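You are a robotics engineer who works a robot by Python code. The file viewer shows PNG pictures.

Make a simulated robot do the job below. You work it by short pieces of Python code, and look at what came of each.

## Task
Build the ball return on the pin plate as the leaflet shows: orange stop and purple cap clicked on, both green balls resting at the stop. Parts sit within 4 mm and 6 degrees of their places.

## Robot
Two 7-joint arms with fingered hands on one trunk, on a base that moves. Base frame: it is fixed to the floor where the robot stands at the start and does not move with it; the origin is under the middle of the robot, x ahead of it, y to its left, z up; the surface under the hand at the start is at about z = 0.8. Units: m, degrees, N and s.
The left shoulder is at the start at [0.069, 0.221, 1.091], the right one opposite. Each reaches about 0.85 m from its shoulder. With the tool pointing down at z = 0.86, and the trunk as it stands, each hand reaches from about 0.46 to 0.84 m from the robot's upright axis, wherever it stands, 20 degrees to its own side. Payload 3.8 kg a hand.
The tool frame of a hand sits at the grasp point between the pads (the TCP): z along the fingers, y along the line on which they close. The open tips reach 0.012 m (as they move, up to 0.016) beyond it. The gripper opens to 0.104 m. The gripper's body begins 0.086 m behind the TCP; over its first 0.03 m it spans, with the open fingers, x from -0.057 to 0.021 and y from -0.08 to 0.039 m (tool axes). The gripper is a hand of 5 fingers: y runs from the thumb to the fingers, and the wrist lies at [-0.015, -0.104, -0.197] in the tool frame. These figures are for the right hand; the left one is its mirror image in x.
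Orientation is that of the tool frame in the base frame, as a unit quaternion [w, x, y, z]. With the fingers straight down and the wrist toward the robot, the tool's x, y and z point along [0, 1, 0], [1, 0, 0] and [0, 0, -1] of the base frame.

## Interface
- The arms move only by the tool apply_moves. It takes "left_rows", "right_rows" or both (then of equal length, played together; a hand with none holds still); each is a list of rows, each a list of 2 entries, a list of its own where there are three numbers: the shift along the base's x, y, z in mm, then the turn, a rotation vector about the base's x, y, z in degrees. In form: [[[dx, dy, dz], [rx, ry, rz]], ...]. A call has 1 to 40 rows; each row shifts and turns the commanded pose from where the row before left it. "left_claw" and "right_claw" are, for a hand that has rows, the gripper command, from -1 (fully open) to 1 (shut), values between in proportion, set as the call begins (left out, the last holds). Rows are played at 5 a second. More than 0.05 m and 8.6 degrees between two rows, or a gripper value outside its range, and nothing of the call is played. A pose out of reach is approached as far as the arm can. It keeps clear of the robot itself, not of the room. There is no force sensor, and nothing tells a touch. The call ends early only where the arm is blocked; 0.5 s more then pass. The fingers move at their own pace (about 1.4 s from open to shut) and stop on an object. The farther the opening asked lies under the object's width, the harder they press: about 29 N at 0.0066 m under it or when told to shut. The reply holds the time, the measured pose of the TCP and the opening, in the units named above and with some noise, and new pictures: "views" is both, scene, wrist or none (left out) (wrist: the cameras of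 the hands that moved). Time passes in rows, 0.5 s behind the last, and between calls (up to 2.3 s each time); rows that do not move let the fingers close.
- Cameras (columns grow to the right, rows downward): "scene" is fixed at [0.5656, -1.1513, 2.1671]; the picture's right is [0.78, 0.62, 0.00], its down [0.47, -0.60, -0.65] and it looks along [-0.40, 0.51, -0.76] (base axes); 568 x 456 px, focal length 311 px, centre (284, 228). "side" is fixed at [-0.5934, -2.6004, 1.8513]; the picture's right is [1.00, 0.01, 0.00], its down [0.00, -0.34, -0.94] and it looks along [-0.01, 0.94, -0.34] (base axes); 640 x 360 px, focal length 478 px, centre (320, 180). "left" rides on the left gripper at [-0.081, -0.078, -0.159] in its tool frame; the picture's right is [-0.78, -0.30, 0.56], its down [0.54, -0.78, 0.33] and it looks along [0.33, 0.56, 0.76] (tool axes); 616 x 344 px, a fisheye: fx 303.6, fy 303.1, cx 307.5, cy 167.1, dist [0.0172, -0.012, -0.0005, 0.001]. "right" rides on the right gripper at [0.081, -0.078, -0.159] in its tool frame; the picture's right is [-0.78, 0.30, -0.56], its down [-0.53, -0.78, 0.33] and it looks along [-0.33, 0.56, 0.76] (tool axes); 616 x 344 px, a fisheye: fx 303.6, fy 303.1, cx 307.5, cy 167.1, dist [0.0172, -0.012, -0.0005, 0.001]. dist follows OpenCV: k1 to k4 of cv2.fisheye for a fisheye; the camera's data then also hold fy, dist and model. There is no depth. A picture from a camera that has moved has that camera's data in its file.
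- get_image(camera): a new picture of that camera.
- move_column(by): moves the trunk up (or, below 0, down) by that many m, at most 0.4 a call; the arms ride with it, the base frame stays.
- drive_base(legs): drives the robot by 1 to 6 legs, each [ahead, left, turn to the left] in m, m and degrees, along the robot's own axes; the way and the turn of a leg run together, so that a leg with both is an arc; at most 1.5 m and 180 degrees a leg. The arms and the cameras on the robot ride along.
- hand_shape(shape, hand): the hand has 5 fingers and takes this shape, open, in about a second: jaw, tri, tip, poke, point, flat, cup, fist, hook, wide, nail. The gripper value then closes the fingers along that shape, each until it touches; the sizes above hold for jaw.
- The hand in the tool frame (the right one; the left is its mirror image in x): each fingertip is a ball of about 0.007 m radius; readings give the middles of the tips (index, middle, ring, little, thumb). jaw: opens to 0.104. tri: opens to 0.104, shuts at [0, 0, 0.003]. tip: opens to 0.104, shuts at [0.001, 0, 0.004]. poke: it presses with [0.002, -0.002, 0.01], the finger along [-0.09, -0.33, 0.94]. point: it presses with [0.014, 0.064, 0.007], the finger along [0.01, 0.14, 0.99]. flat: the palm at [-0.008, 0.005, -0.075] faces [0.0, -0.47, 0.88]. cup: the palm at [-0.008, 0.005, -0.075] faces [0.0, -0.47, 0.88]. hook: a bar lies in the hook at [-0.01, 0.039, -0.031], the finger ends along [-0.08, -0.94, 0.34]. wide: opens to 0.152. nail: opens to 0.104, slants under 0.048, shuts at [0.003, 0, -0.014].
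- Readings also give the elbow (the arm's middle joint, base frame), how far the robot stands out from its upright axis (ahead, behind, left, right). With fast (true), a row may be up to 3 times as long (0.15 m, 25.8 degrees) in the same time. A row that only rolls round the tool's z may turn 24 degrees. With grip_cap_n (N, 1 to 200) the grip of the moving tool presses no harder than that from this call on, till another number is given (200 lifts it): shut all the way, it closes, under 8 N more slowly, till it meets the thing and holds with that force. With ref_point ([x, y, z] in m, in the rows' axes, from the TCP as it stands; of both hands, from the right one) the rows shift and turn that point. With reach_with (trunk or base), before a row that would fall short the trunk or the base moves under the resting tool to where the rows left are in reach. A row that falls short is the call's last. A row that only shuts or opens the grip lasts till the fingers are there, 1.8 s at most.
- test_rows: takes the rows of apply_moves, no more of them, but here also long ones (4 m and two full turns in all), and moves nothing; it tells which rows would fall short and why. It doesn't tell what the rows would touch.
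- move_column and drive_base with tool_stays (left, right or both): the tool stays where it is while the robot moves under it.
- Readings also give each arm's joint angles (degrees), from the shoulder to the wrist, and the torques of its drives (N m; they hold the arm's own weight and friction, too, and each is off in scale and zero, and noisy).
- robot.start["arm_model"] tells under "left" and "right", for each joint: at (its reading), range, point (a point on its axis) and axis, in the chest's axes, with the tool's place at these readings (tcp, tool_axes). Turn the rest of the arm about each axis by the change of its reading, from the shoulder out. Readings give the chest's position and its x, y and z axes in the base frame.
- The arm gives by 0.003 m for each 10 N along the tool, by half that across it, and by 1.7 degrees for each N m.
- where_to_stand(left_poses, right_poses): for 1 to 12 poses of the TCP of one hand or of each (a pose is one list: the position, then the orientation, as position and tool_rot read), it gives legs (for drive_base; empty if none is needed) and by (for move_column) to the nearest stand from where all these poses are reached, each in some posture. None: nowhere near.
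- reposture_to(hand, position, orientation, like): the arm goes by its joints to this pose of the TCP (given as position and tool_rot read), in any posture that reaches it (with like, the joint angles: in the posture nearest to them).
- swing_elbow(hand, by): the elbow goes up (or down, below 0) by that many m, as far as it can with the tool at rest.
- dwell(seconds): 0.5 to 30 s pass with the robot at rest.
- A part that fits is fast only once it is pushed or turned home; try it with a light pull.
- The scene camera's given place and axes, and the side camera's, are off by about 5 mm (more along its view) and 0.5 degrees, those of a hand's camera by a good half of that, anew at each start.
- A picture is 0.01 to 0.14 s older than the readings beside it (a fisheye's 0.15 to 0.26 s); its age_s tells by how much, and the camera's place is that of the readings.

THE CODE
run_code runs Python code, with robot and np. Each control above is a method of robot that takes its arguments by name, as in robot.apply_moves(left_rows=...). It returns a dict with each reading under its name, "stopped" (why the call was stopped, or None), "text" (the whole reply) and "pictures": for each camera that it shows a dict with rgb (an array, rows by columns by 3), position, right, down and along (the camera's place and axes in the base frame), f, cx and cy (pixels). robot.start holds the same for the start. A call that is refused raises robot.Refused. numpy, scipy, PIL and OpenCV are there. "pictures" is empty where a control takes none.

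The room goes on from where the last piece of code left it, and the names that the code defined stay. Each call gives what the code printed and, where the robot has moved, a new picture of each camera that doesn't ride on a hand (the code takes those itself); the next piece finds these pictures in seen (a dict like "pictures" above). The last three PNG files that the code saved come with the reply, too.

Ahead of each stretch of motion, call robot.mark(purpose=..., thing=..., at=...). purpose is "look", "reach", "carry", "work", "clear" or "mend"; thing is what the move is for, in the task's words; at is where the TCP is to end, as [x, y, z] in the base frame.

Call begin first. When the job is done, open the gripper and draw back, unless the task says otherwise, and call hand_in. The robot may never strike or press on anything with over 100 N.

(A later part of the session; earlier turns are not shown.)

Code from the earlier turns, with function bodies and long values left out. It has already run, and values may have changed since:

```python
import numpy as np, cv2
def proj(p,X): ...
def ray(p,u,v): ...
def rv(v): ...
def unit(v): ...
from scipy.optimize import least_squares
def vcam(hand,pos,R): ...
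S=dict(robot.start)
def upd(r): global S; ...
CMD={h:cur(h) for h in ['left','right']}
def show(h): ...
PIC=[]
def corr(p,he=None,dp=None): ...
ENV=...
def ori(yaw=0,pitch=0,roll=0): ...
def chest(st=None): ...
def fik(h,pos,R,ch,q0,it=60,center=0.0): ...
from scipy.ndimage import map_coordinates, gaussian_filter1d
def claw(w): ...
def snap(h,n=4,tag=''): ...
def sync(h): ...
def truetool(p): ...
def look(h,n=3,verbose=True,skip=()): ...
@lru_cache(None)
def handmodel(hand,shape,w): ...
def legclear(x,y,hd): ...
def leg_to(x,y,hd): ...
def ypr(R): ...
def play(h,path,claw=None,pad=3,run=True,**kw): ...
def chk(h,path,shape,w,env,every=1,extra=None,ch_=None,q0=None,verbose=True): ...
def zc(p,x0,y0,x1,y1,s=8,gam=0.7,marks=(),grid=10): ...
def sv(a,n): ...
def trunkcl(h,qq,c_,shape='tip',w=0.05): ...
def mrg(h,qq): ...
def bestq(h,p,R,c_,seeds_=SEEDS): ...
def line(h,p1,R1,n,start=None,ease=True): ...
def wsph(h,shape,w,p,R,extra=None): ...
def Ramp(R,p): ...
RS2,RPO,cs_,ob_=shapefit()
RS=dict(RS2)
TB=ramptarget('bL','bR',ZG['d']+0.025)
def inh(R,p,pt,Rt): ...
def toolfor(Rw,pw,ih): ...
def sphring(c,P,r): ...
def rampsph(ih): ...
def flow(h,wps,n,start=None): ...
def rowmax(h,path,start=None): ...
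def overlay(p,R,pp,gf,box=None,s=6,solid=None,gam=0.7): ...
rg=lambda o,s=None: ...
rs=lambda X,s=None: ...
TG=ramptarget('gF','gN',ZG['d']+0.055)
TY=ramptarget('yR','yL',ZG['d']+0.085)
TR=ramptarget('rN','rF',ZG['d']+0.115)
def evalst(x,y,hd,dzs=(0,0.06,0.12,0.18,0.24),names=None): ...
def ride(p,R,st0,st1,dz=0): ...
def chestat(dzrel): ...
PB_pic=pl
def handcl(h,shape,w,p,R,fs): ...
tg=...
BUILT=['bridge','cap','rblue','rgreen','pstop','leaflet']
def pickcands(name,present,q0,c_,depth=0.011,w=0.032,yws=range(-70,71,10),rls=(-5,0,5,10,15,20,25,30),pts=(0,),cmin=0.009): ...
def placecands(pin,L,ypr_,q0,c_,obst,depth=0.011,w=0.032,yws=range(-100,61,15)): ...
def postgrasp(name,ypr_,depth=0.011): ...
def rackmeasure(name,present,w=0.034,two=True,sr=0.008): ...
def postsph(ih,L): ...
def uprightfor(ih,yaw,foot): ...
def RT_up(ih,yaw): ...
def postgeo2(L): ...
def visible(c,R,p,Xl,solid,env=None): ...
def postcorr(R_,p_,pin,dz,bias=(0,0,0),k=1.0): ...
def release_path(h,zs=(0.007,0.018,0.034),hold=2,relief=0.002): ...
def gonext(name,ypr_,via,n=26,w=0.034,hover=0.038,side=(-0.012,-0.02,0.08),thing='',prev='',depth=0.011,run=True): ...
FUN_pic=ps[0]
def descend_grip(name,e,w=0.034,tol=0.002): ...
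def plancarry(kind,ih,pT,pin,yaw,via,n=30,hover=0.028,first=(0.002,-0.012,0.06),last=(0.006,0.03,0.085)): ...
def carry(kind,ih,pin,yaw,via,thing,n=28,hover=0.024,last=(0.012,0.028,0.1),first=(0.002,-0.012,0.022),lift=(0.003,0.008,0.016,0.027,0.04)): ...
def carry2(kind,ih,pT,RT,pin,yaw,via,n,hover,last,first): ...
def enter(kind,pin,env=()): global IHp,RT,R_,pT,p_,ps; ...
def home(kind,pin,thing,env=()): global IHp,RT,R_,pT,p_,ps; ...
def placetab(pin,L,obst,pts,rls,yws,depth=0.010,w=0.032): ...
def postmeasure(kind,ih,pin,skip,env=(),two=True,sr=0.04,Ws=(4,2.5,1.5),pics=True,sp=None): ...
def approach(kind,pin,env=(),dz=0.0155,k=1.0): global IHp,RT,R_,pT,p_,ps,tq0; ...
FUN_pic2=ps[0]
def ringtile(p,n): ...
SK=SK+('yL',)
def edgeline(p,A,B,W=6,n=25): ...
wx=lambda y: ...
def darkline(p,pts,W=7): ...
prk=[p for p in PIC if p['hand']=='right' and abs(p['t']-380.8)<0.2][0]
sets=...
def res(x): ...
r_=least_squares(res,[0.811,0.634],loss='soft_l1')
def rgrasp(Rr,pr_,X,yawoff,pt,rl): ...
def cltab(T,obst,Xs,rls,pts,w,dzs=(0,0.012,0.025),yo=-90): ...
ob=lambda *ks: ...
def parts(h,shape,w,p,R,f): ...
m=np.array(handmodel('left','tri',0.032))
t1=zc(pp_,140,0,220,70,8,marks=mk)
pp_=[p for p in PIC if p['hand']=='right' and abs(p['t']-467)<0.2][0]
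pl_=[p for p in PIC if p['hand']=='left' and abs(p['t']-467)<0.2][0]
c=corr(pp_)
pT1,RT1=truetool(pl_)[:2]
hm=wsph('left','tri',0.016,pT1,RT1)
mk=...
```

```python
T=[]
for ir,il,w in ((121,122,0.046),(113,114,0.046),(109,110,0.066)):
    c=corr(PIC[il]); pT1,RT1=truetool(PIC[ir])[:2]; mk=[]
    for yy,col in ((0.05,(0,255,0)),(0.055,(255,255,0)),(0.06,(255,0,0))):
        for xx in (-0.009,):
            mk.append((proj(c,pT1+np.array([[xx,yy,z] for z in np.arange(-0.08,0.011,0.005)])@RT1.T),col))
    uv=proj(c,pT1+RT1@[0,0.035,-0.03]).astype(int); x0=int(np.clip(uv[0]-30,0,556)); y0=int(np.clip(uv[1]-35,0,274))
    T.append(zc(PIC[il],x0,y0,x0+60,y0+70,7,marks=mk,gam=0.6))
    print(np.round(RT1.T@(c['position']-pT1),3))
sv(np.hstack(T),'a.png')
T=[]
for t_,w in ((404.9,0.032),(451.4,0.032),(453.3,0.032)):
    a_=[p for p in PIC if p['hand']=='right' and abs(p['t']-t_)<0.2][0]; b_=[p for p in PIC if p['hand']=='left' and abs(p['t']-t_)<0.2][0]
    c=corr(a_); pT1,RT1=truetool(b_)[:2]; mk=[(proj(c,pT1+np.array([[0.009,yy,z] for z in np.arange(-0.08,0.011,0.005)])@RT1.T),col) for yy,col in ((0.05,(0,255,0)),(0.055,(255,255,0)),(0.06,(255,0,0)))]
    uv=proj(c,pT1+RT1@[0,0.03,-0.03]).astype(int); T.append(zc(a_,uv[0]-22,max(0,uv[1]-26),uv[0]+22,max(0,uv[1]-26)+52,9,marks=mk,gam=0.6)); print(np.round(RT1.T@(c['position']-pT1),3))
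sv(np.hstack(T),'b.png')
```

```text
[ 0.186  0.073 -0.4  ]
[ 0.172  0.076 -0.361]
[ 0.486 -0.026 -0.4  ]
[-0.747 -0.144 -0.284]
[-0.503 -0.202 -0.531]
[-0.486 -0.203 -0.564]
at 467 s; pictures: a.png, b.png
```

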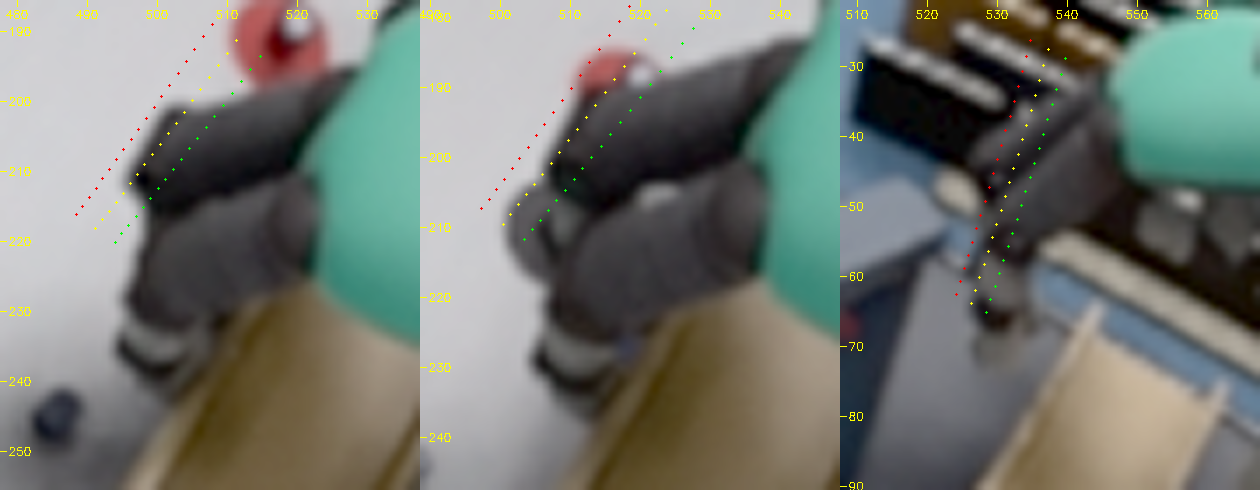

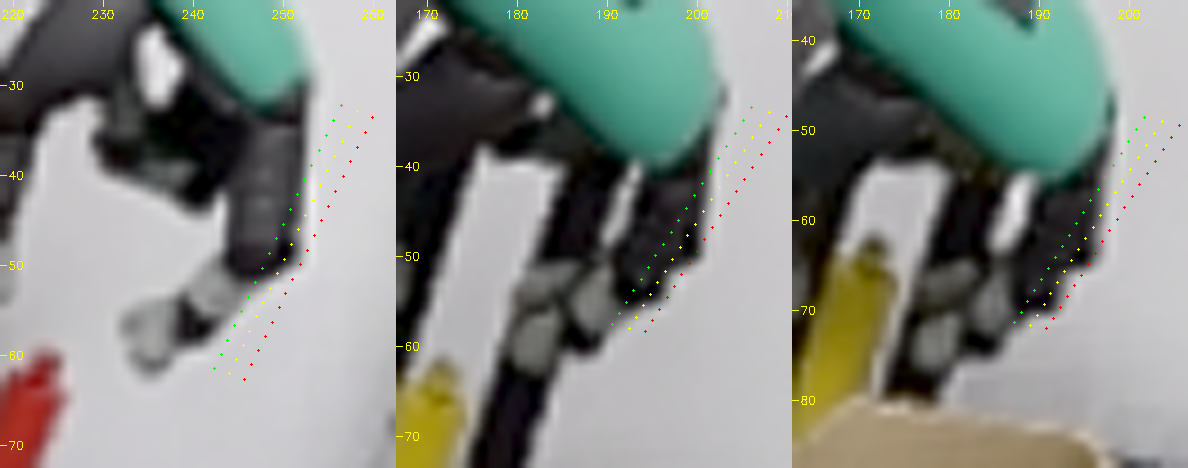

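```python
def T_(T,X,pt,rl): 
    p,R=rgrasp(*T,X,-90,pt,rl); return ('left',p,[R])
tasks={'Apick0':T_(RPO['A'],0.103,0,0),'Apick10':T_(RPO['A'],0.103,0,10),'Apick20':T_(RPO['A'],0.103,0,20),
'Yel0':T_(TY,0.103,0,-2),'Yel10':T_(TY,0.103,0,8),'Yel20':T_(TY,0.103,0,18),
'Bpick':T_(RPO['B'],0.11,-2,-21),'Red':T_(TR,0.11,-2,-24)}
print(S['robot x, y, heading'])
for st in [tuple(S['robot x, y, heading']),(0.0,0.03,-6),(0.009,0.011,-10),(0.0,-0.01,-12)]:
    print(st,'leg %.3f'%legclear(*st)); evalst(*st,dzs=(-0.12,-0.05,0.02,0.09,0.16,0.23))
```

```text
[-0.0475, 0.0423, -1.4]
(-0.0475, 0.0423, -1.4) leg 0.096
Apick0                             -                          -                          -                          -                          -                          -
Apick10                            -                          -                          -                          -                          -                          -
Apick20      30(m 30 t211 w134 y-86)    23(m 23 t201 w162 y-86)                          -                          -                          -                          -
Yel0         21(m 21 t108 w 63 y  4)    21(m 21 t155 w 60 y  4)    23(m 23 t196 w 65 y  4)    29(m 29 t212 w 78 y  4)    38(m 38 t179 w 94 y  4)    46(m 46 t130 w123 y  4)
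Yel10        18(m 18 t104 w 89 y  4)    21(m 21 t153 w 86 y  4)    20(m 20 t194 w 89 y  4)    23(m 23 t213 w 99 y  4)    30(m 30 t178 w116 y  4)    39(m 39 t144 w134 y  4)
Yel20        14(m 14 t107 w119 y  4)    18(m 18 t155 w116 y  4)    17(m 17 t196 w118 y  4)    16(m 16 t211 w126 y  4)    22(m 22 t172 w141 y  4)    31(m 31 t136 w160 y  4)
Bpick                              -                          -                          -                          -                          -                          -
Red          21(m 21 t126 w123 y-86)    25(m 25 t177 w116 y-86)    28(m 28 t218 w117 y-86)    31(m 31 t203 w129 y-86)    33(m 33 t179 w148 y-86)    36(m 36 t152 w173 y-86)
(0.0, 0.03, -6) leg 0.060
Apick0       13(m 13 t212 w162 y-86)                          -                          -                          -                          -                          -
Apick10      23(m 23 t236 w117 y-86)    28(m 28 t231 w131 y-86)    24(m 24 t213 w162 y-86)                          -                          -                          -
Apick20      32(m 32 t246 w 86 y-86)    37(m 37 t239 w 96 y-86)    42(m 42 t224 w120 y-86)    16(m 16 t198 w162 y-86)                          -                          -
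Yel0         10(m 10 t 69 w 57 y  4)     7(m  7 t113 w 53 y  4)     8(m  8 t150 w 54 y  4)    15(m 15 t181 w 62 y  4)    23(m 23 t197 w 74 y  4)    33(m 33 t175 w 89 y  4)
Yel10        13(m 13 t 61 w 82 y  4)    10(m 10 t106 w 79 y  4)    11(m 11 t145 w 79 y  4)    17(m 17 t177 w 85 y  4)    26(m 26 t194 w 97 y  4)    35(m 35 t168 w112 y  4)
Yel20         9(m  9 t 58 w112 y  4)    13(m 13 t105 w110 y  4)    15(m 15 t145 w110 y  4)    12(m 12 t177 w114 y  4)    17(m 17 t194 w124 y  4)    26(m 26 t 78 w176 y  4)
Bpick        42(m 42 t216 w172 y  4)    50(m 50 t207 w185 y  4)    35(m 35 t183 w227 y  4)                          -                          -                          -
Red          23(m 23 t 86 w112 y-86)    27(m 27 t133 w101 y-86)    31(m 31 t173 w 98 y-86)    34(m 34 t208 w104 y-86)    37(m 37 t199 w117 y-86)    40(m 40 t175 w136 y-86)
(0.009, 0.011, -10) leg 0.061
Apick0       14(m 14 t236 w160 y-86)    18(m 18 t230 w162 y-86)                          -                          -                          -                          -
Apick10      23(m 23 t249 w120 y-86)    28(m 28 t244 w130 y-86)    31(m 31 t230 w158 y-86)                          -                          -                          -
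Apick20      32(m 32 t255 w 93 y-86)    37(m 37 t248 w100 y-86)    42(m 42 t235 w119 y-86)    35(m 35 t209 w162 y-86)                          -                          -
Yel0          5(m  5 t 73 w 65 y  4)     2(m  2 t111 w 58 y  4)     3(m  3 t145 w 56 y  4)     9(m  9 t174 w 61 y  4)    18(m 18 t190 w 72 y  4)    28(m 28 t194 w 86 y  4)
Yel10         7(m  7 t 59 w 87 y  4)     4(m  4 t102 w 81 y  4)     5(m  5 t137 w 81 y  4)    11(m 11 t168 w 85 y  4)    20(m 20 t184 w 95 y  4)    30(m 30 t189 w109 y  4)
Yel20         5(m  5 t 53 w113 y  4)     6(m  6 t 97 w110 y  4)     8(m  8 t134 w111 y  4)    12(m 12 t166 w113 y  4)    18(m 18 t182 w122 y  4)    27(m 27 t 83 w180 y  4)
Bpick        41(m 41 t233 w168 y  4)    49(m 49 t223 w179 y  4)    48(m 48 t194 w220 y  4)                          -                          -                          -
Red          22(m 22 t 88 w116 y-86)    25(m 25 t130 w103 y-86)    27(m 27 t167 w 99 y-86)    33(m 33 t199 w103 y-86)    38(m 38 t212 w115 y-86)    41(m 41 t190 w131 y-86)
(0.0, -0.01, -12) leg 0.077
Apick0       11(m 11 t234 w163 y-86)                          -                          -                          -                          -                          -
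Apick10      21(m 21 t251 w147 y-86)    25(m 25 t245 w158 y-86)    29(m 29 t232 w162 y-86)                          -                          -                          -
Apick20      30(m 30 t257 w118 y-86)    35(m 35 t250 w125 y-86)    40(m 40 t237 w145 y-86)    26(m 26 t217 w162 y-86)                          -                          -
Yel0          5(m  5 t 93 w 77 y  4)     1(m  1 t129 w 68 y  4)     2(m  2 t160 w 65 y  4)     8(m  8 t187 w 69 y  4)    17(m 17 t203 w 80 y  4)    28(m 28 t207 w 95 y  4)
Yel10         6(m  6 t 77 w 96 y  4)     3(m  3 t117 w 89 y  4)     4(m  4 t151 w 88 y  4)    10(m 10 t179 w 92 y  4)    19(m 19 t195 w101 y  4)    29(m 29 t200 w116 y  4)
Yel20         3(m  3 t 68 w119 y  4)     5(m  5 t110 w114 y  4)     6(m  6 t145 w113 y  4)    13(m 13 t175 w118 y  4)    21(m 21 t192 w127 y  4)    28(m 28 t193 w141 y  4)
Bpick        41(m 41 t238 w186 y  4)    49(m 49 t228 w197 y  4)    45(m 45 t202 w238 y  4)                          -                          -                          -
Red          20(m 20 t107 w125 y-86)    25(m 25 t146 w113 y-86)    27(m 27 t182 w109 y-86)    33(m 33 t212 w113 y-86)    37(m 37 t219 w125 y-86)    41(m 41 t198 w142 y-86)
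at 467 s; pictures: none, as the robot has not moved
```

```python
S4=(-0.003,0.028,-6); st0=S['robot x, y, heading']; print(legclear(*S4))
def chest_at(st,z):
    zz=[0.919,1.0941,1.153,1.233,1.2708,1.2865,1.3596]; pp_=[21,12.25,8.0,3.5,2.3,1.7,0.16]; pit=np.interp(z,zz,pp_); Q=rv([0,0,st[2]])
    return np.array([st[0],st[1],0])+Q@[-0.0285+0.288*np.sin(np.radians(pit)),-0.001,z],Q@rv([0,pit,0])
print(chest_at(st0,1.2865)[0],chest()[0])
ALL=['wallL','wallB','funnel','funarm','rampA','rampB','support','k1','k2','ball1','ball2','bench']
def envof(*drop,add=()): return {k:ENV[k] for k in ALL+BUILT+list(add) if k not in drop}
def rep(tag,env,ok,CL,q,lim=45): print(tag,ok,q.round(),'m%d'%mrg('left',q),{k:int(v) for k,v in zip(env,(CL.min(0)*1000).round()) if v<lim})
env=envof()
up=release_path('left'); p0,R0_=CMD['left']
path1=up+flow('left',[(p0+[-0.002,0.0,0.06],R0_),(np.array([0.475,0.27,1.02]),ori(-30,0,22))],8,start=up[-1])
ok,CL,q1=chk('left',path1[2:],'tri',0.032,env,verbose=False); rep('up',env,ok,CL,q1)
c4=chest_at(S4,1.2865); w1=ride(*path1[-1],st0,S4); ok,CL,q2=chk('left',[w1],'tri',0.062,env,verbose=False,ch_=c4,q0=q1); rep('ride',env,ok,CL,q2); print(w1[0])
pgA,RgA=rgrasp(*RPO['A'],0.103,-90,0,15); w2=(np.array([0.655,0.335,1.085]),ori(-80,0,17))
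path2=line('left',*w2,12,start=w1); ok,CL,q3=chk('left',path2,'tri',0.062,env,verbose=False,ch_=c4,q0=q2); rep('out',env,ok,CL,q3)
q=q3
for k in np.linspace(0,1,7)[1:]: q=fik('left',w2[0]-[0,0,0.175*k],w2[1],chest_at(S4,1.2865-0.175*k),q)[0]
c5=chest_at(S4,1.1115); w3=(w2[0]-[0,0,0.175],w2[1])
path3=flow('left',[(pgA+[0,0,0.04],RgA),(pgA,RgA)],10,start=w3); ok,CL,q4=chk('left',path3,'tri',0.062,env,verbose=False,ch_=c5,q0=q); rep('A',env,ok,CL,q4)
ihA=inh(*RPO['A'],pgA,RgA); ppY,RpY=toolfor(*TY,ihA); envc=envof('rampA')
path4=flow('left',[(pgA+[0,0,0.05],RgA),(np.array([0.63,0.345,0.99]),ori(-70,0,15)),(np.array([0.53,0.29,1.01]),ori(-30,0,15)),(ppY+[0.005,0.02,0.08],RpY),(ppY+[0,0,0.03],RpY),(ppY+[0,0,0.013],RpY)],30,start=(pgA,RgA))
ok,CL,q5=chk('left',path4,'tri',0.046,envc,every=3,ch_=c5,q0=q4,extra=rampsph(ihA)); rep('Y',envc,ok,CL,q5)
wr=ride(*CMD['right'],st0,S4); q=np.array(S['right_joint angles'])
for k in np.linspace(0,1,5): o=fik('right',*wr,chest_at(S4,1.2865-0.175*k),q); q=o[0]
print('right',wr[0],o[1],q.round(),mrg('right',q),proj(vcam('right',*wr),tg).round().tolist())
```

```text
0.06278296667361476
[-0.0675  0.0418  1.2865] [-0.0675  0.041   1.285 ]
up True [ 25.  41. -23. 115.  29. -79.  -2.] m28 {'rgreen': 13, 'prN': 42, 'pyR': 40, 'pyL': 6}
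ride True [ 26.  41. -23. 115.  28. -79.  -2.] m29 {}
[0.5361 0.2131 1.02  ]
out True [ 63.  38. -22.  51.  75. -87. -84.] m27 {'leaflet': 41}
A True [ 71.  33. -23.  40.  74. -85. -96.] m29 {'rampA': 6, 'rampB': 38, 'bench': 15}
0 True [ 72.  33. -23.  41.  74. -86. -95.] [0.6997 0.3129 0.8372] {'rampB': 25, 'bench': 10}
3 True [ 75.  35. -23.  44.  74. -89. -91.] [0.6996 0.3129 0.881 ] {}
6 True [ 72.  40. -21.  58.  75. -92. -78.] [0.6819 0.3244 0.9358] {}
9 True [ 66.  48. -15.  75.  77. -95. -63.] [0.6398 0.3437 0.9846] {}
12 True [ 55.  55.  -9.  95.  75. -91. -39.] [0.5956 0.3364 1.0005] {}
15 True [ 47.  60.  -6. 114.  67. -91. -10.] [0.548  0.3069 1.0089] {}
18 True [  51.   58.  -13.  126.   56. -100.   15.] [0.5156 0.2689 1.0097] {}
21 True [  63.   50.  -29.  130.   46. -114.   36.] [0.493  0.2168 1.0071] {}
24 True [  91.   52.  -61.  128.   55. -114.   64.] [0.4801 0.1769 1.0023] {}
27 True [  88.   50.  -68.  130.   50. -112.   70.] [0.4746 0.1555 0.9563] {'rgreen': 11, 'prF': 27, 'pyR': 22, 'pyL': 22}
29 True [  86.   51.  -70.  130.   48. -110.   71.] [0.4746 0.1553 0.9349] {'rgreen': -3, 'prF': 17, 'pyR': 1, 'pyL': 1}
Y True [  86.   51.  -70.  130.   48. -110.   71.] m4 {'wallL': 40, 'rampB': 25, 'bench': 10, 'rgreen': -3, 'prF': 17, 'pyR': 1, 'pyL': 1}
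right [ 0.4675 -0.2028  1.02  ] True [ 56.  77. -36. 112. 131. -49. -36.] 32.19102504885733 [[81.0, 188.0], [130.0, 185.0], [153.0, 168.0], [142.0, 142.0], [77.0, 172.0], [31.0, 210.0], [26.0, 62.0], [92.0, 44.0], [71.0, 7.0], [167.0, 106.0], [152.0, 82.0]]
at 467 s; pictures: none, as the robot has not moved
```

```python
import inspect
for nm in ['path1','path2']:
    print(nm,len(globals()[nm]))
    for p,R in globals()[nm]: print('  ',p.round(4),np.round(ypr(R),1))
print(pgA,ypr(RgA),S4)
for k,v in S.items():
    if k not in('text','pictures'): print(k,v)
print(CMD['left'][0],ypr(CMD['left'][1]))
for T in (TY,TR,TG,TB): print(T[1],np.degrees(np.arctan2(T[0][1,0],T[0][0,0])))
print(RPO)
sv(seen['scene']['rgb'],'a.png') if 'scene' in seen else None
```

```text
path1 13
   [0.4698 0.1973 0.8867] [-10.1   2.1  25.9]
   [0.4698 0.1973 0.8867] [-10.1   2.1  25.9]
   [0.4698 0.1973 0.8917] [-10.1   2.1  25.9]
   [0.4698 0.1973 0.9027] [-10.1   2.1  25.9]
   [0.4698 0.1973 0.9187] [-10.1   2.1  25.9]
   [0.4685 0.1973 0.9323] [-10.1   2.1  25.9]
   [0.4678 0.1975 0.9503] [-11.1   2.   25.7]
   [0.4679 0.2013 0.9693] [-14.5   1.5  25.1]
   [0.4683 0.211  0.9885] [-18.4   1.1  24.3]
   [0.4694 0.2259 1.0044] [-22.2   0.7  23.6]
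   [0.4713 0.2435 1.0145] [-25.7   0.3  22.9]
   [0.4734 0.2597 1.019 ] [-28.4   0.1  22.3]
   [0.475 0.27  1.02 ] [-30.   0.  22.]
path2 12
   [0.5418 0.219  1.0231] [-36.8  -0.1  21.8]
   [0.5498 0.2272 1.0275] [-39.9  -0.2  21.4]
   [0.5597 0.2373 1.0329] [-43.6  -0.3  21. ]
   [0.5709 0.2487 1.039 ] [-47.9  -0.4  20.6]
   [0.583  0.2612 1.0456] [-52.5  -0.5  20. ]
   [0.5955 0.274  1.0525] [-57.3  -0.5  19.5]
   [0.6081 0.2869 1.0594] [-62.1  -0.5  19. ]
   [0.6202 0.2993 1.066 ] [-66.7  -0.4  18.4]
   [0.6314 0.3108 1.0721] [-71.   -0.3  18. ]
   [0.6412 0.3209 1.0775] [-74.7  -0.2  17.6]
   [0.6493 0.3291 1.0819] [-77.8  -0.1  17.2]
   [0.655 0.335 1.085] [-80.  -0.  17.]
[0.6997 0.3129 0.8274] [-86.15  -0.    15.  ] (-0.003, 0.028, -6)
stopped None
t 467.0
left_position [0.4698, 0.1967, 0.886]
left_tool_rot [-0.131, 0.743, 0.631, 0.182]
left_grip_width 0.013
left_shape tri
left_fingertips [[-0.0093, 0.0119, 0.0044], [0.009, 0.0117, 0.0046], [0.0237, -0.0037, -0.0667], [0.0368, -0.005, -0.0695], [0.0008, -0.0162, 0.0031]]
left_joint angles [22.8, 24.6, -41.3, 100.1, -8.4, -78.1, 26.7]
left_joint torques [9.26, -0.4, 3.93, 6.39, -0.06, 0.23, 0.09]
left_elbow [0.0981, 0.3587, 1.0357]
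right_position [0.4412, -0.1507, 1.016]
right_tool_rot [-0.036, 0.282, 0.916, 0.284]
right_grip_width 0.0195
right_shape tri
right_fingertips [[0.0077, 0.0167, 0.004], [-0.0099, 0.0168, 0.004], [-0.0255, -0.0062, -0.0551], [-0.036, -0.008, -0.0622], [0.0002, -0.0177, 0.0031]]
right_joint angles [37.0, 61.9, -46.2, 93.9, 131.3, -44.4, -60.7]
right_joint torques [14.56, 4.59, 6.75, 2.18, 0.86, 0.62, -0.33]
right_elbow [0.0679, -0.432, 1.1679]
trunk travel left (down, up) [-0.356, 0.1]
robot x, y, heading [-0.0475, 0.0423, -1.4]
stands out [0.561, 0.373, 0.401, 0.543]
chest position [-0.0675, 0.041, 1.285]
chest axes [[0.9992, -0.0279, -0.0282], [0.0279, 0.9996, 0.0001], [0.0282, -0.0009, 0.9996]]
arm_model {'left': {'at': [15.1, 67.99, 48.29, 113.81, 77.75, -108.28, 7.16], 'range': [[-66.0, 170.0], [-23.0, 147.0], [-147.0, 147.0], [2.0, 144.0], [-164.0, 164.0], [-115.0, 115.0], [-172.0, 172.0]], 'point': [[0.0397, 0.1519, 0.0002], [0.0397, 0.2209, 0.0002], [0.0482, 0.3022, -0.0315], [0.0819, 0.5, -0.0805], [0.1302, 0.516, 0.0159], [0.2157, 0.4896, 0.2202], [0.2571, 0.4895, 0.1841]], 'axis': [[0.0, -1.0, -0.0001], [0.9654, 0.0, 0.2608], [-0.0977, -0.9271, 0.3618], [0.8815, -0.2493, -0.4009], [-0.3831, 0.1184, -0.9161], [-0.0826, -0.9922, -0.0937], [-0.7534, 0.0006, 0.6575]], 'slides': [False, False, False, False, False, False, False], 'tcp': [0.3585, 0.4744, 0.0487], 'tool_axes': [[0.0007, 1.0, -0.0002], [0.9785, -0.0006, 0.206], [0.206, -0.0003, -0.9785]]}, 'right': {'at': [115.08, 12.84, -63.86, 96.57, -112.32, 111.44, -105.95], 'range': [[-66.0, 170.0], [-23.0, 147.0], [-147.0, 147.0], [2.0, 144.0], [-164.0, 164.0], [-115.0, 115.0], [-172.0, 172.0]], 'point': [[0.0397, -0.1522, 0.0002], [0.0397, -0.2213, 0.0002], [0.117, -0.2407, 0.0364], [0.2973, -0.2603, 0.1352], [0.312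, -0.1699, 0.1945], [0.2881, 0.0297, 0.2911], [0.3295, 0.0297, 0.2549]], 'axis': [[0.0, -1.0, -0.0001], [0.4241, 0.0001, -0.9056], [0.883, -0.2222, 0.4135], [-0.4694, -0.4297, 0.7714], [-0.1073, 0.8949, 0.4332], [-0.6325, 0.2748, -0.7242], [0.7533, 0.0003, -0.6577]], 'slides': [False, False, False, False, False, False, False], 'tcp': [0.4309, 0.0448, 0.1196], 'tool_axes': [[-0.0002, 1.0, 0.0002], [0.9786, 0.0001, 0.2058], [0.2058, 0.0003, -0.9786]]}}
right joints allow a turn about the tool's z of [20.0, -130.0]
stopped in leg 1 the robot was blocked (the scanner: something stands in the base's way); the commanded pose is now the measured one
left joints allow a turn about the tool's z of [150.0, -130.0]
[0.4698 0.1973 0.8847] [-10.06     2.1091  25.8634]
[0.4809 0.0534 0.8945] 94.12544130440183
[0.284  0.0644 0.9245] 4.177738763427549
[0.4919 0.2504 0.8645] -175.82933649321518
[0.2949 0.2614 0.8345] -85.83451401947724
{'A': (array([[ 0.9977, -0.0671,  0.    ],
       [ 0.0671,  0.9977,  0.    ],
       [ 0.    ,  0.    ,  1.    ]]), array([0.5978, 0.307 , 0.8   ])), 'B': (array([[-0.068 , -0.9977,  0.    ],
       [ 0.9977, -0.068 ,  0.    ],
       [ 0.    ,  0.    ,  1.    ]]), array([0.794 , 0.0953, 0.8   ])), 'C': (array([[ 0.0244,  0.9997, -0.0002],
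       [-0.9997,  0.0244,  0.    ],
       [ 0.    ,  0.0002,  1.    ]]), array([ 0.4066, -0.0455,  0.7998])), 'D': (array([[-0.0542, -0.9985, -0.0009],
       [ 0.9985, -0.0542, -0.0026],
       [ 0.0026, -0.001 ,  1.    ]]), array([ 0.32  , -0.2283,  0.7997])), 'blue': (array([[ 0.0726,  0.9974,  0.    ],
       [-0.9974,  0.0726, -0.    ],
       [-0.    ,  0.    ,  1.    ]]), array([0.2949, 0.2614, 0.8345])), 'green': (array([[-0.9974,  0.0727,  0.    ],
       [-0.0727, -0.9974, -0.    ],
       [-0.    ,  0.    ,  1.    ]]), array([0.4919, 0.2504, 0.8645]))}
at 467 s; pictures: a.png
```

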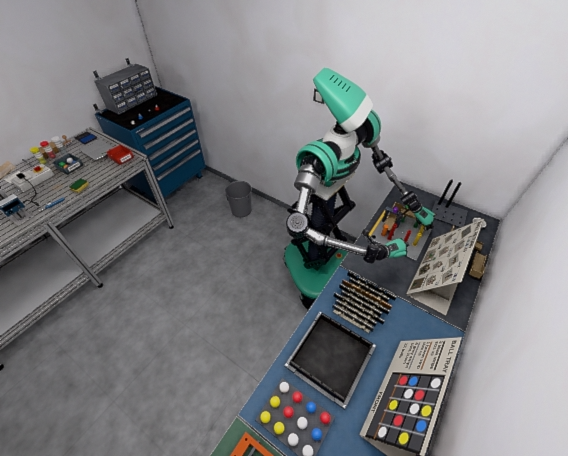

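```python
sv(FUN_pic['rgb'],'a.png'); sv(PB_pic['rgb'],'b.png'); p_=snap('left',1); sv(p_['rgb'],'c.png')
```

```text
at 467 s; pictures: a.png, b.png, c.png
```

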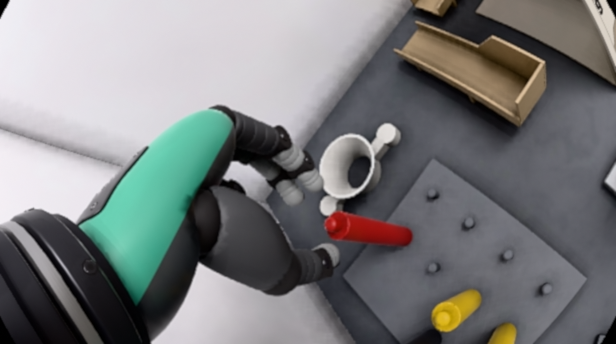

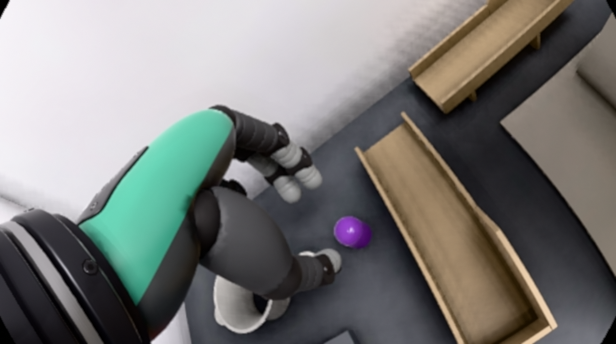

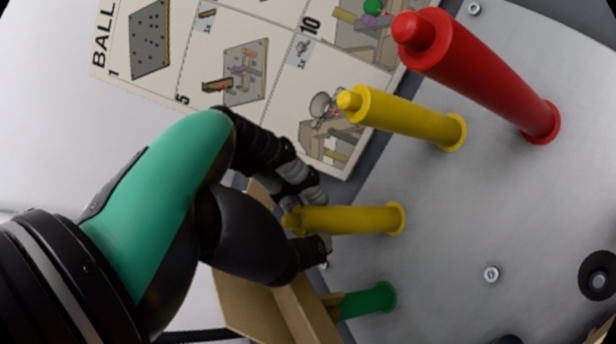

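```python
RA,pA=RPO['A']
envP=envof('rampA'); envY=envof('rampA')
qseed=np.array(S['left_joint angles'],float)
for X in (0.095,0.103):
  for rl in (5,10,15,20):
    pg,Rg=rgrasp(RA,pA,X,-90,0,rl); ih=inh(RA,pA,pg,Rg); pp,Rp=toolfor(TY[0],TY[1],ih)
    A=wsph('left','tri',0.064,pg,Rg); cp={k:int(round(1000*(ENV[k](A[:,:3])-A[:,3]).min())) for k in list(envP)+['rampA']}
    A=wsph('left','tri',0.046,pp,Rp); cy={k:int(round(1000*(ENV[k](A[:,:3])-A[:,3]).min())) for k in envY}
    A=wsph('left','tri',0.062,pp,Rp); cy2={k:int(round(1000*(ENV[k](A[:,:3])-A[:,3]).min())) for k in envY}
    o=[]
    for z in (1.11,1.16,1.20,1.25,1.29):
        c_=chest_at(S4,z); b1=bestq('left',pg,Rg,c_); b2=bestq('left',pp,Rp,c_)
        o.append('%s/%s'%(int(b1[0]) if b1 else '-',int(b2[0]) if b2 else '-'))
    print(X,rl,{k:v for k,v in cp.items() if v<30},'|',{k:v for k,v in cy.items() if v<30},{k:v for k,v in cy2.items() if v<20},o)
```

```text
0.095 5 {'bench': 17, 'rampA': 7} | {'pyR': 29} {} ['-/11', '-/14', '-/18', '-/24', '-/29']
0.095 10 {'bench': 16, 'rampA': 7} | {'pyR': 29} {} ['31/12', '-/16', '-/18', '-/22', '-/27']
0.095 15 {'bench': 16, 'rampA': 7} | {'pyR': 29} {} ['36/14', '22/13', '-/14', '-/18', '-/22']
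0.095 20 {'bench': 15, 'rampA': 7} | {'pyR': 29} {} ['41/15', '37/13', '8/11', '-/14', '-/19']
0.103 5 {'bench': 16, 'rampA': 7} | {} {} ['-/10', '-/14', '-/18', '-/23', '-/29']
0.103 10 {'bench': 16, 'rampA': 7} | {} {} ['22/11', '-/15', '-/19', '-/23', '-/27']
0.103 15 {'bench': 15, 'rampA': 7} | {} {} ['35/13', '-/13', '-/15', '-/19', '-/23']
0.103 20 {'bench': 15, 'rampA': 7} | {} {} ['40/14', '31/12', '-/11', '-/15', '-/19']
at 467 s; pictures: none, as the robot has not moved
```

```python
RB_,pB_=RPO['B']
st0=tuple(S['robot x, y, heading'])
pgB,RgB=rgrasp(RB_,pB_,0.11,-90,-2,-21); ihB=inh(RB_,pB_,pgB,RgB); ppB,RpB=toolfor(TR[0],TR[1],ihB)
for st in (st0,(-0.025,0.035,-4),S4):
  for rl in (10,15,20):
    pg,Rg=rgrasp(RA,pA,0.10,-90,0,rl); ih=inh(RA,pA,pg,Rg); pp,Rp=toolfor(TY[0],TY[1],ih)
    o=[]
    for z in (1.0,1.04,1.08,1.11,1.14):
        c_=chest_at(st,z); bs=[bestq('left',a,b,c_) for a,b in ((pg,Rg),(pp,Rp),(pgB,RgB),(ppB,RpB))]
        o.append('/'.join('%d'%b[0] if b else '-' for b in bs))
    print(st,rl,o)
```

```text
(-0.0475, 0.0423, -1.4) 10 ['-/18/-/23', '-/20/-/25', '-/20/-/27', '-/19/-/29', '-/19/-/30']
(-0.0475, 0.0423, -1.4) 15 ['14/16/-/23', '-/18/-/25', '-/19/-/27', '-/17/-/29', '-/16/-/30']
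(-0.0475, 0.0423, -1.4) 20 ['32/15/-/23', '28/17/-/25', '-/18/-/27', '-/18/-/29', '-/14/-/30']
(-0.025, 0.035, -4) 10 ['23/16/38/24', '21/17/31/26', '-/17/10/28', '-/17/-/30', '-/17/-/31']
(-0.025, 0.035, -4) 15 ['28/14/38/24', '30/16/31/26', '29/17/10/28', '-/17/-/30', '-/15/-/31']
(-0.025, 0.035, -4) 20 ['32/12/38/24', '35/15/31/26', '38/16/10/28', '33/16/-/30', '8/15/-/31']
(-0.003, 0.028, -6) 10 ['24/12/44/24', '27/11/49/27', '29/11/43/29', '26/12/34/30', '-/14/11/32']
(-0.003, 0.028, -6) 15 ['29/11/44/24', '31/12/49/27', '34/12/43/29', '35/13/34/30', '28/14/11/32']
(-0.003, 0.028, -6) 20 ['33/10/44/24', '36/12/49/27', '39/14/43/29', '41/14/34/30', '41/14/11/32']
at 467 s; pictures: none, as the robot has not moved
```

```python
S5=(-0.02,0.033,-4.5); ZT=1.065
print(leg_to(*S5),legclear(*S5))
envP=envof('pyL'); 
ok,CL,q1=chk('left',path1,'tri',0.032,envP,verbose=False); rep('path1',envP,ok,CL,q1)
st0=tuple(S['robot x, y, heading']); e1=ride(*path1[-1],st0,S5); print(e1[0],ypr(e1[1]))
dzc=ZT-1.2865
pgA,RgA=rgrasp(RA,pA,0.10,-90,0,15); ihA=inh(RA,pA,pgA,RgA); ppA,RpA=toolfor(TY[0],TY[1],ihA)
hov=(pgA+[-0.022,0.012,0.075],ori(-83,0,16))
path2=flow('left',[(hov[0]-[0,0,dzc],hov[1])],12,start=e1); envP=envof()
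ok,CL,q2=chk('left',path2,'tri',0.064,envP,verbose=False,ch_=chest_at(S5,1.2865),q0=q1); rep('path2',envP,ok,CL,q2)
qq=q2
for k in np.linspace(0,1,8)[1:]:
    c_=chest_at(S5,1.2865+dzc*k); ok,CL,qq=chk('left',[(hov[0]-[0,0,dzc*(1-k)],hov[1])],'tri',0.064,envP,verbose=False,ch_=c_,q0=qq)
rep('col',envP,ok,CL,qq)
c5=chest_at(S5,ZT)
path3=flow('left',[(pgA+[0,0,0.035],RgA),(pgA,RgA)],8,start=hov)
ok,CL,q3=chk('left',path3,'tri',0.064,envP,verbose=False,ch_=c5,q0=qq); rep('down',envP,ok,CL,q3)
envC=envof('rampA')
wps=[(pgA+[0,0,0.03],RgA),(pgA+[-0.03,0.0,0.11],ori(-80,0,15)),(np.array([0.56,0.275,0.99]),ori(-45,0,15)),(np.array([0.485,0.18,0.985]),ori(-3,0,15)),(ppA+[0,-0.003,0.04],RpA)]
path4=flow('left',wps,26,start=(pgA,RgA)); print(rowmax('left',path4,(pgA,RgA)))
ok,CL,q4=chk('left',path4,'tri',0.046,envC,verbose=True,every=3,ch_=c5,q0=q3,extra=rampsph(ihA)); rep('carry',envC,ok,CL[3:],q4)
ok,CL,q5=chk('left',line('left',ppA,RpA,4,start=path4[-1]),'tri',0.046,envC,verbose=False,ch_=c5,q0=q4); rep('place',envC,ok,CL,q5)
print(bestq('left',ppA,RpA,c5))
# right arm
qr=np.array(S['right_joint angles'],float); pr_,Rr_=CMD['right']
for k in np.linspace(0,1,8):
    c_=chest_at(S5,1.2865+dzc*k); ok,CL,qr=chk('right',[(pr_,Rr_)],'tri',0.02,envP,verbose=False,ch_=c_,q0=qr)
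print(ok,qr.round(),mrg('right',qr),{k:int(v*1000) for k,v in zip(envP,CL[0]) if v<0.1},trunkcl('right',qr,c_))
```

```text
[0.027945585778766227, -0.007873363330335408, -3.1] 0.07594955357959106
path1 True [ 25.  41. -23. 115.  29. -79.  -2.] m28 {'rgreen': 12, 'prN': 37, 'pyR': 37}
[0.514  0.2321 1.02  ] [-33.1  -0.   22. ]
path2 False [ 85.  25. -26.  19.  67. -88. -97.] m16 {}
col True [ 78.  36. -19.  56.  73. -95. -81.] m19 {'rampA': 30}
down True [ 79.  30. -22.  40.  71. -89. -93.] m25 {'rampA': 7, 'rampB': 41, 'bench': 15}
(np.float64(0.0214), np.float64(5.9))
0 True [ 80.  31. -22.  41.  71. -90. -92.] [0.6967 0.3127 0.8373] {'rampB': 25, 'bench': 10}
3 True [ 82.  32. -22.  45.  71. -93. -86.] [0.6932 0.3127 0.8834] {}
6 True [ 80.  36. -19.  60.  72. -98. -73.] [0.6669 0.3127 0.9374] {'leaflet': 30}
9 True [ 71.  42. -15.  83.  70. -97. -49.] [0.6247 0.304  0.9692] {'leaflet': 23}
12 True [ 64.  46. -12. 103.  65. -99. -23.] [0.5727 0.2822 0.9887] {}
15 True [  63.   46.  -15.  117.   55. -104.    1.] [0.5338 0.2534 0.9897] {}
18 True [  70.   44.  -27.  124.   47. -114.   25.] [0.5038 0.2147 0.9879] {'rgreen': 30}
21 True [  92.   48.  -54.  125.   55. -114.   53.] [0.4849 0.1798 0.985 ] {'rgreen': 28}
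24 True [ 100.   46.  -67.  124.   58. -114.   66.] [0.4762 0.1544 0.9667] {'rgreen': 21}
25 True [ 102.   45.  -70.  124.   58. -114.   69.] [0.4748 0.1493 0.9621] {'rgreen': 17, 'pyR': 28, 'pyL': 28}
carry True [ 102.   45.  -70.  124.   58. -114.   69.] m1 {'rampB': 44, 'ball2': 40, 'rgreen': 17, 'leaflet': 21, 'prF': 30, 'pyR': 28, 'pyL': 28}
place True [  98.   47.  -73.  126.   54. -111.   71.] m4 {'pyR': 32, 'pyL': 37}
(np.float64(16.973440436571735), array([121.5453,  48.5181, -96.7288, 126.4072,  65.0113, -98.0266,  78.3377]), np.float64(0.13456406529692894), np.float64(0.10541551559409534))
True [ 65.  76. -35. 118. 129. -52. -25.] 26.418784282333874 {} 0.17925703061437823
at 467 s; pictures: none, as the robot has not moved
```

```python
S5=(-0.012,0.031,-5); ZT=1.085; dzc=ZT-1.2865
pgA,RgA=rgrasp(RA,pA,0.10,-90,0,13); ihA=inh(RA,pA,pgA,RgA); ppA,RpA=toolfor(TY[0],TY[1],ihA)
hov=(np.array([0.648,0.328,0.905]),ori(-80,0,16))
e0=ride(hov[0]-[0,0,dzc],hov[1],S5,st0); print(e0[0],ypr(e0[1]))
rp=release_path('left')
path1=rp+flow('left',[(rp[-1][0]+[0,0.004,0.045],rp[-1][1]),(np.array([0.51,0.265,1.04]),ori(-35,0,21)),e0],17,start=rp[-1]); print(rowmax('left',path1))
envP=envof('pyL'); ok,CL,q1=chk('left',path1,'tri',0.032,envP,verbose=False); rep('path1',envP,ok,CL,q1)
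envP=envof(); qq=q1
for k in np.linspace(0,1,8)[1:]:
    c_=chest_at(S5,1.2865+dzc*k); ok,CL,qq=chk('left',[(hov[0]-[0,0,dzc*(1-k)],hov[1])],'tri',0.064,envP,verbose=False,ch_=c_,q0=qq)
rep('col',envP,ok,CL,qq)
c5=chest_at(S5,ZT)
path3=flow('left',[(pgA+[-0.008,0.002,0.04],RgA),(pgA,RgA)],8,start=hov)
ok,CL,q3=chk('left',path3,'tri',0.064,envP,verbose=False,ch_=c5,q0=qq); rep('down',envP,ok,CL,q3)
envC=envof('rampA'); lf=(pgA+[-0.03,0.004,0.035],RgA)
ok,CL,q4=chk('left',flow('left',[(pgA+[-0.003,0,0.02],RgA),lf],5,start=(pgA,RgA)),'tri',0.046,envC,verbose=False,ch_=c5,q0=q3,extra=rampsph(ihA)); rep('lift',envC,ok,CL,q4)
up=0.16
for k in np.linspace(0,1,8)[1:]:
    c_=chest_at(S5,ZT+up*k); ok,CL,q4=chk('left',[(lf[0]+[0,0,up*k],lf[1])],'tri',0.046,envC,verbose=False,ch_=c_,q0=q4,extra=rampsph(ihA)); rep('col',envC,ok,CL,q4)
c6=c_
wps=[(np.array([0.575,0.285,1.015]),ori(-50,0,13)),(np.array([0.49,0.185,0.995]),ori(-3,0,13)),(ppA+[0,-0.003,0.04],RpA)]
path4=flow('left',wps,22,start=(lf[0]+[0,0,up],lf[1]))
ok,CL,q5=chk('left',path4,'tri',0.046,envC,verbose=True,every=3,ch_=c6,q0=q4,extra=rampsph(ihA)); rep('carry',envC,ok,CL[3:],q5)
ok,CL,q5=chk('left',line('left',ppA,RpA,4,start=path4[-1]),'tri',0.046,envC,verbose=False,ch_=c6,q0=q5); rep('place',envC,ok,CL,q5)
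print(play('left',path1,run=False)['text'])
```

```text
[0.5925 0.3802 1.1065] [-76.4   0.   16. ]
(np.float64(0.0239), np.float64(6.0))
path1 True [ 68.  35. -23.  48.  72. -90. -83.] m25 {'rgreen': 12, 'prN': 37, 'pyR': 37}
col True [ 65.  42. -16.  70.  76. -93. -74.] m22 {'rampA': 28, 'leaflet': 42}
down True [ 78.  31. -24.  37.  72. -89. -94.] m26 {'rampA': 7, 'rampB': 41, 'bench': 15, 'leaflet': 42}
lift True [ 71.  37. -20.  55.  75. -94. -85.] m21 {'rampB': 25, 'bench': 8}
col True [ 71.  36. -21.  52.  75. -93. -86.] m21 {}
col True [ 72.  34. -22.  48.  74. -93. -88.] m22 {'leaflet': 40}
col True [ 73.  33. -23.  43.  73. -92. -90.] m23 {'leaflet': 35}
col True [ 74.  32. -24.  39.  73. -91. -92.] m23 {'leaflet': 31}
col True [ 75.  30. -25.  34.  72. -91. -94.] m24 {'leaflet': 31}
col True [ 77.  28. -26.  28.  71. -90. -97.] m25 {'leaflet': 30}
col True [  80.   26.  -27.   20.   70.  -89. -100.] m18 {'leaflet': 31}
0 True [ 74.  29. -26.  32.  71. -89. -93.] [0.6619 0.316  1.0224] {}
3 True [ 59.  37. -22.  59.  72. -86. -73.] [0.6354 0.3104 1.0209] {}
6 True [ 45.  43. -18.  83.  68. -79. -49.] [0.5987 0.2971 1.0178] {}
9 True [ 35.  47. -17. 101.  56. -77. -21.] [0.5614 0.2759 1.0133] {}
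12 True [ 31.  45. -20. 114.  39. -83.   6.] [0.5274 0.2416 1.0082] {}
15 True [ 33.  38. -28. 119.  22. -95.  26.] [0.5004 0.2029 1.0003] {}
18 True [  34.   32.  -35.  119.   12. -103.   38.] [0.4829 0.1704 0.9846] {'rgreen': 29}
21 True [  33.   28.  -39.  117.    6. -105.   43.] [0.4748 0.1494 0.9622] {'rgreen': 17, 'pyR': 28, 'pyL': 28}
carry True [  33.   28.  -39.  117.    6. -105.   43.] m10 {'rgreen': 17, 'leaflet': 35, 'prF': 30, 'pyR': 28, 'pyL': 28}
place True [ 29.  29. -40. 115.   4. -99.  45.] m16 {'pyR': 32, 'pyL': 37}
every row is in reach
left fingertips at the last pose, as now bent (base frame): [[0.588, 0.367, 1.099], [0.605, 0.373, 1.104], [0.597, 0.386, 1.176], [0.607, 0.389, 1.183], [0.59, 0.397, 1.103]]
at 467 s; pictures: scene, side
```

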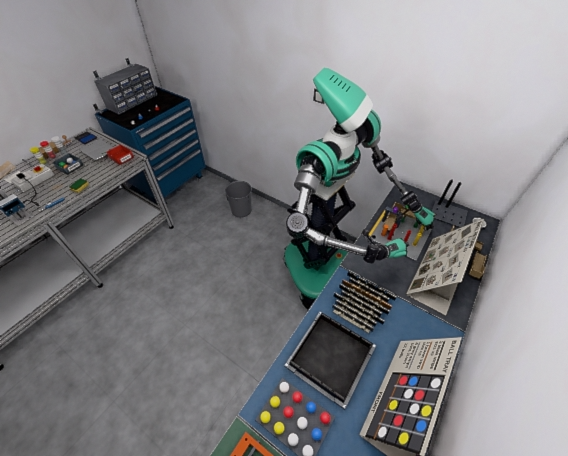

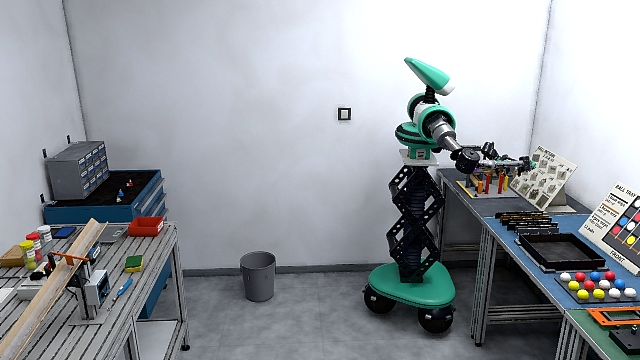

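```python
robot.mark(purpose='clear',thing='yellow post',at=[float(v) for v in rp[-1][0]])
r=play('left',path1,claw=claw(0.032),pad=0)
a=look('right',skip=SK); sv(a['rgb'],'a.png'); b=snap('left',1); sv(b['rgb'],'b.png')
```

```text
left t 472.1 pos [0.5931 0.3813 1.1062] err mm [ 0.6  1.1 -0.3] rot err [-0.   0.1  0.3] w 0.0321 q [67.7, 34.9, -21.8, 48.0, 71.4, -90.1, -83.1] elbow [0.2177, 0.4079, 1.2116] tq [17.63, 2.11, 4.5, 6.59, 0.64, 0.52, 0.17] stopped None
   pnp ['kO'] [ 0.17  0.52  0.04 -0.07  0.03 -0.09] res 0.45
at 472 s; pictures: scene, side, a.png, b.png
```

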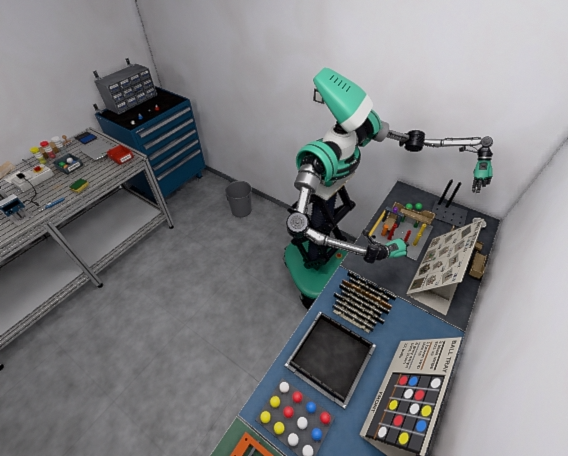

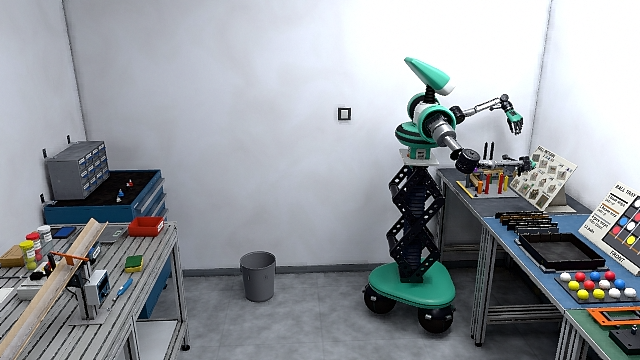

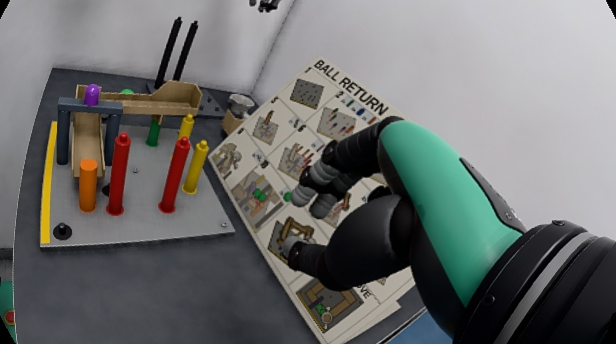

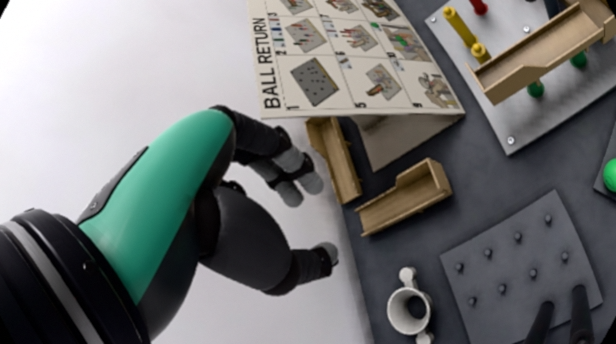

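```python
TOP_pic=snap('left',3)
robot.mark(purpose='reach',thing='ramp',at=[float(v) for v in pgA])
r=upd(robot.drive_base(legs=[leg_to(*S5)],tool_stays='right')); print(r['stopped'],S['robot x, y, heading']); sync('left'); sync('right'); show('left'); show('right')
pl,Rl=CMD['left']; qq=np.array(S['left_joint angles'],float); envP=envof()
for k in np.linspace(0,1,6)[1:]:
    ok,CL,qq=chk('left',[(pl+[0,0,dzc*k],Rl)],'tri',0.034,envP,verbose=False,ch_=chestat(dzc*k),q0=qq); rep('col',envP,ok,CL,qq)
```

```text
None [-0.0131, 0.0267, -5.3]
left t 473.6 pos [0.6475 0.3314 1.1053] err mm [ 0.7  1.2 -1.2] rot err [-0.1 -0.1 -0. ] w 0.0321 q [67.7, 34.9, -21.9, 47.9, 71.3, -90.0, -83.1] elbow [0.2754, 0.3818, 1.2093] tq [16.61, 2.72, 5.17, 6.38, 0.72, 0.58, 0.05] stopped None
right t 473.6 pos [ 0.4402 -0.1497  1.0184] err mm [1.5 0.5 1.1] rot err [0. 0. 0.] w 0.0195 q [36.2, 61.6, -47.7, 100.2, 128.0, -41.8, -57.9] elbow [0.0722, -0.4485, 1.166] tq [13.92, 4.29, 7.11, 2.59, 0.84, 0.65, -0.33] stopped None
col True [ 67.  36. -21.  52.  72. -91. -81.] m24 {}
col True [ 66.  38. -20.  56.  73. -91. -79.] m23 {}
col True [ 66.  39. -18.  61.  74. -92. -78.] m23 {}
col True [ 65.  41. -17.  66.  75. -93. -76.] m22 {}
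col True [ 65.  43. -15.  70.  76. -93. -74.] m21 {'rampA': 31}
at 474 s; pictures: scene, side
```

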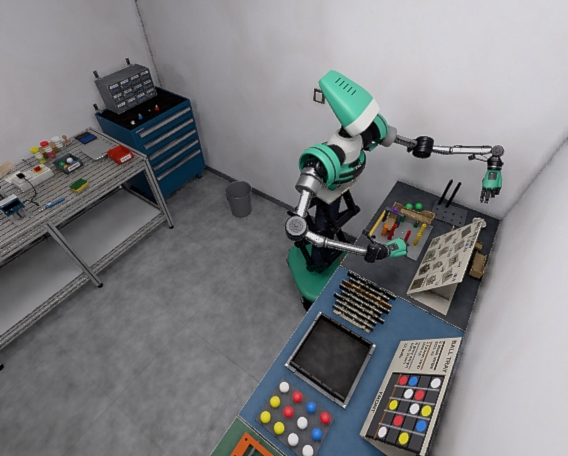

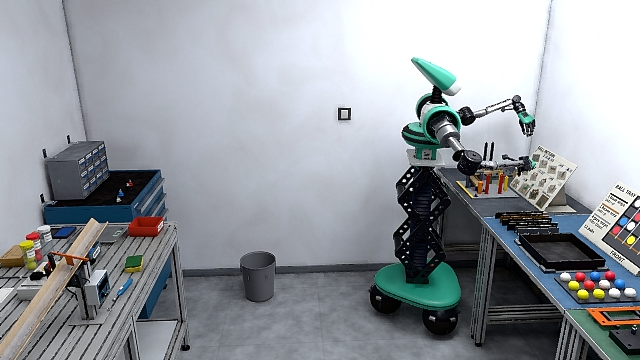

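```python
TOP2_pic=snap('left',3)
r=upd(robot.move_column(by=-0.195,tool_stays='right')); print(r['stopped'],S['chest position']); sync('left'); sync('right'); show('left'); show('right')
a=snap('left',3); HA_pic=a
sv(overlay(a,RA,pA,rg,solid=rs),'a.png'); sv(overlay(a,RB_,pB_,rg,solid=rs),'b.png')
```

```text
None [0.0257, 0.0246, 1.0834]
left t 477.1 pos [0.6491 0.3315 0.9113] err mm [ 0.4  0.9 -0.5] rot err [-0.1  0.   0. ] w 0.0321 q [64.8, 38.5, -8.4, 70.9, 69.8, -97.8, -74.2] elbow [0.2994, 0.4019, 0.9559] tq [16.18, 5.4, 5.13, 6.43, 0.75, 0.45, 0.18] stopped None
right t 477.1 pos [ 0.4412 -0.1489  1.0189] err mm [1.5 0.2 0.4] rot err [-0.   0.1  0.1] w 0.0195 q [60.9, 76.2, -34.8, 119.7, 128.2, -48.8, -27.1] elbow [0.097, -0.4849, 1.0334] tq [12.65, 4.25, 7.04, 0.29, 0.67, 1.08, -0.28] stopped None
at 477 s; pictures: scene, side, a.png, b.png
```

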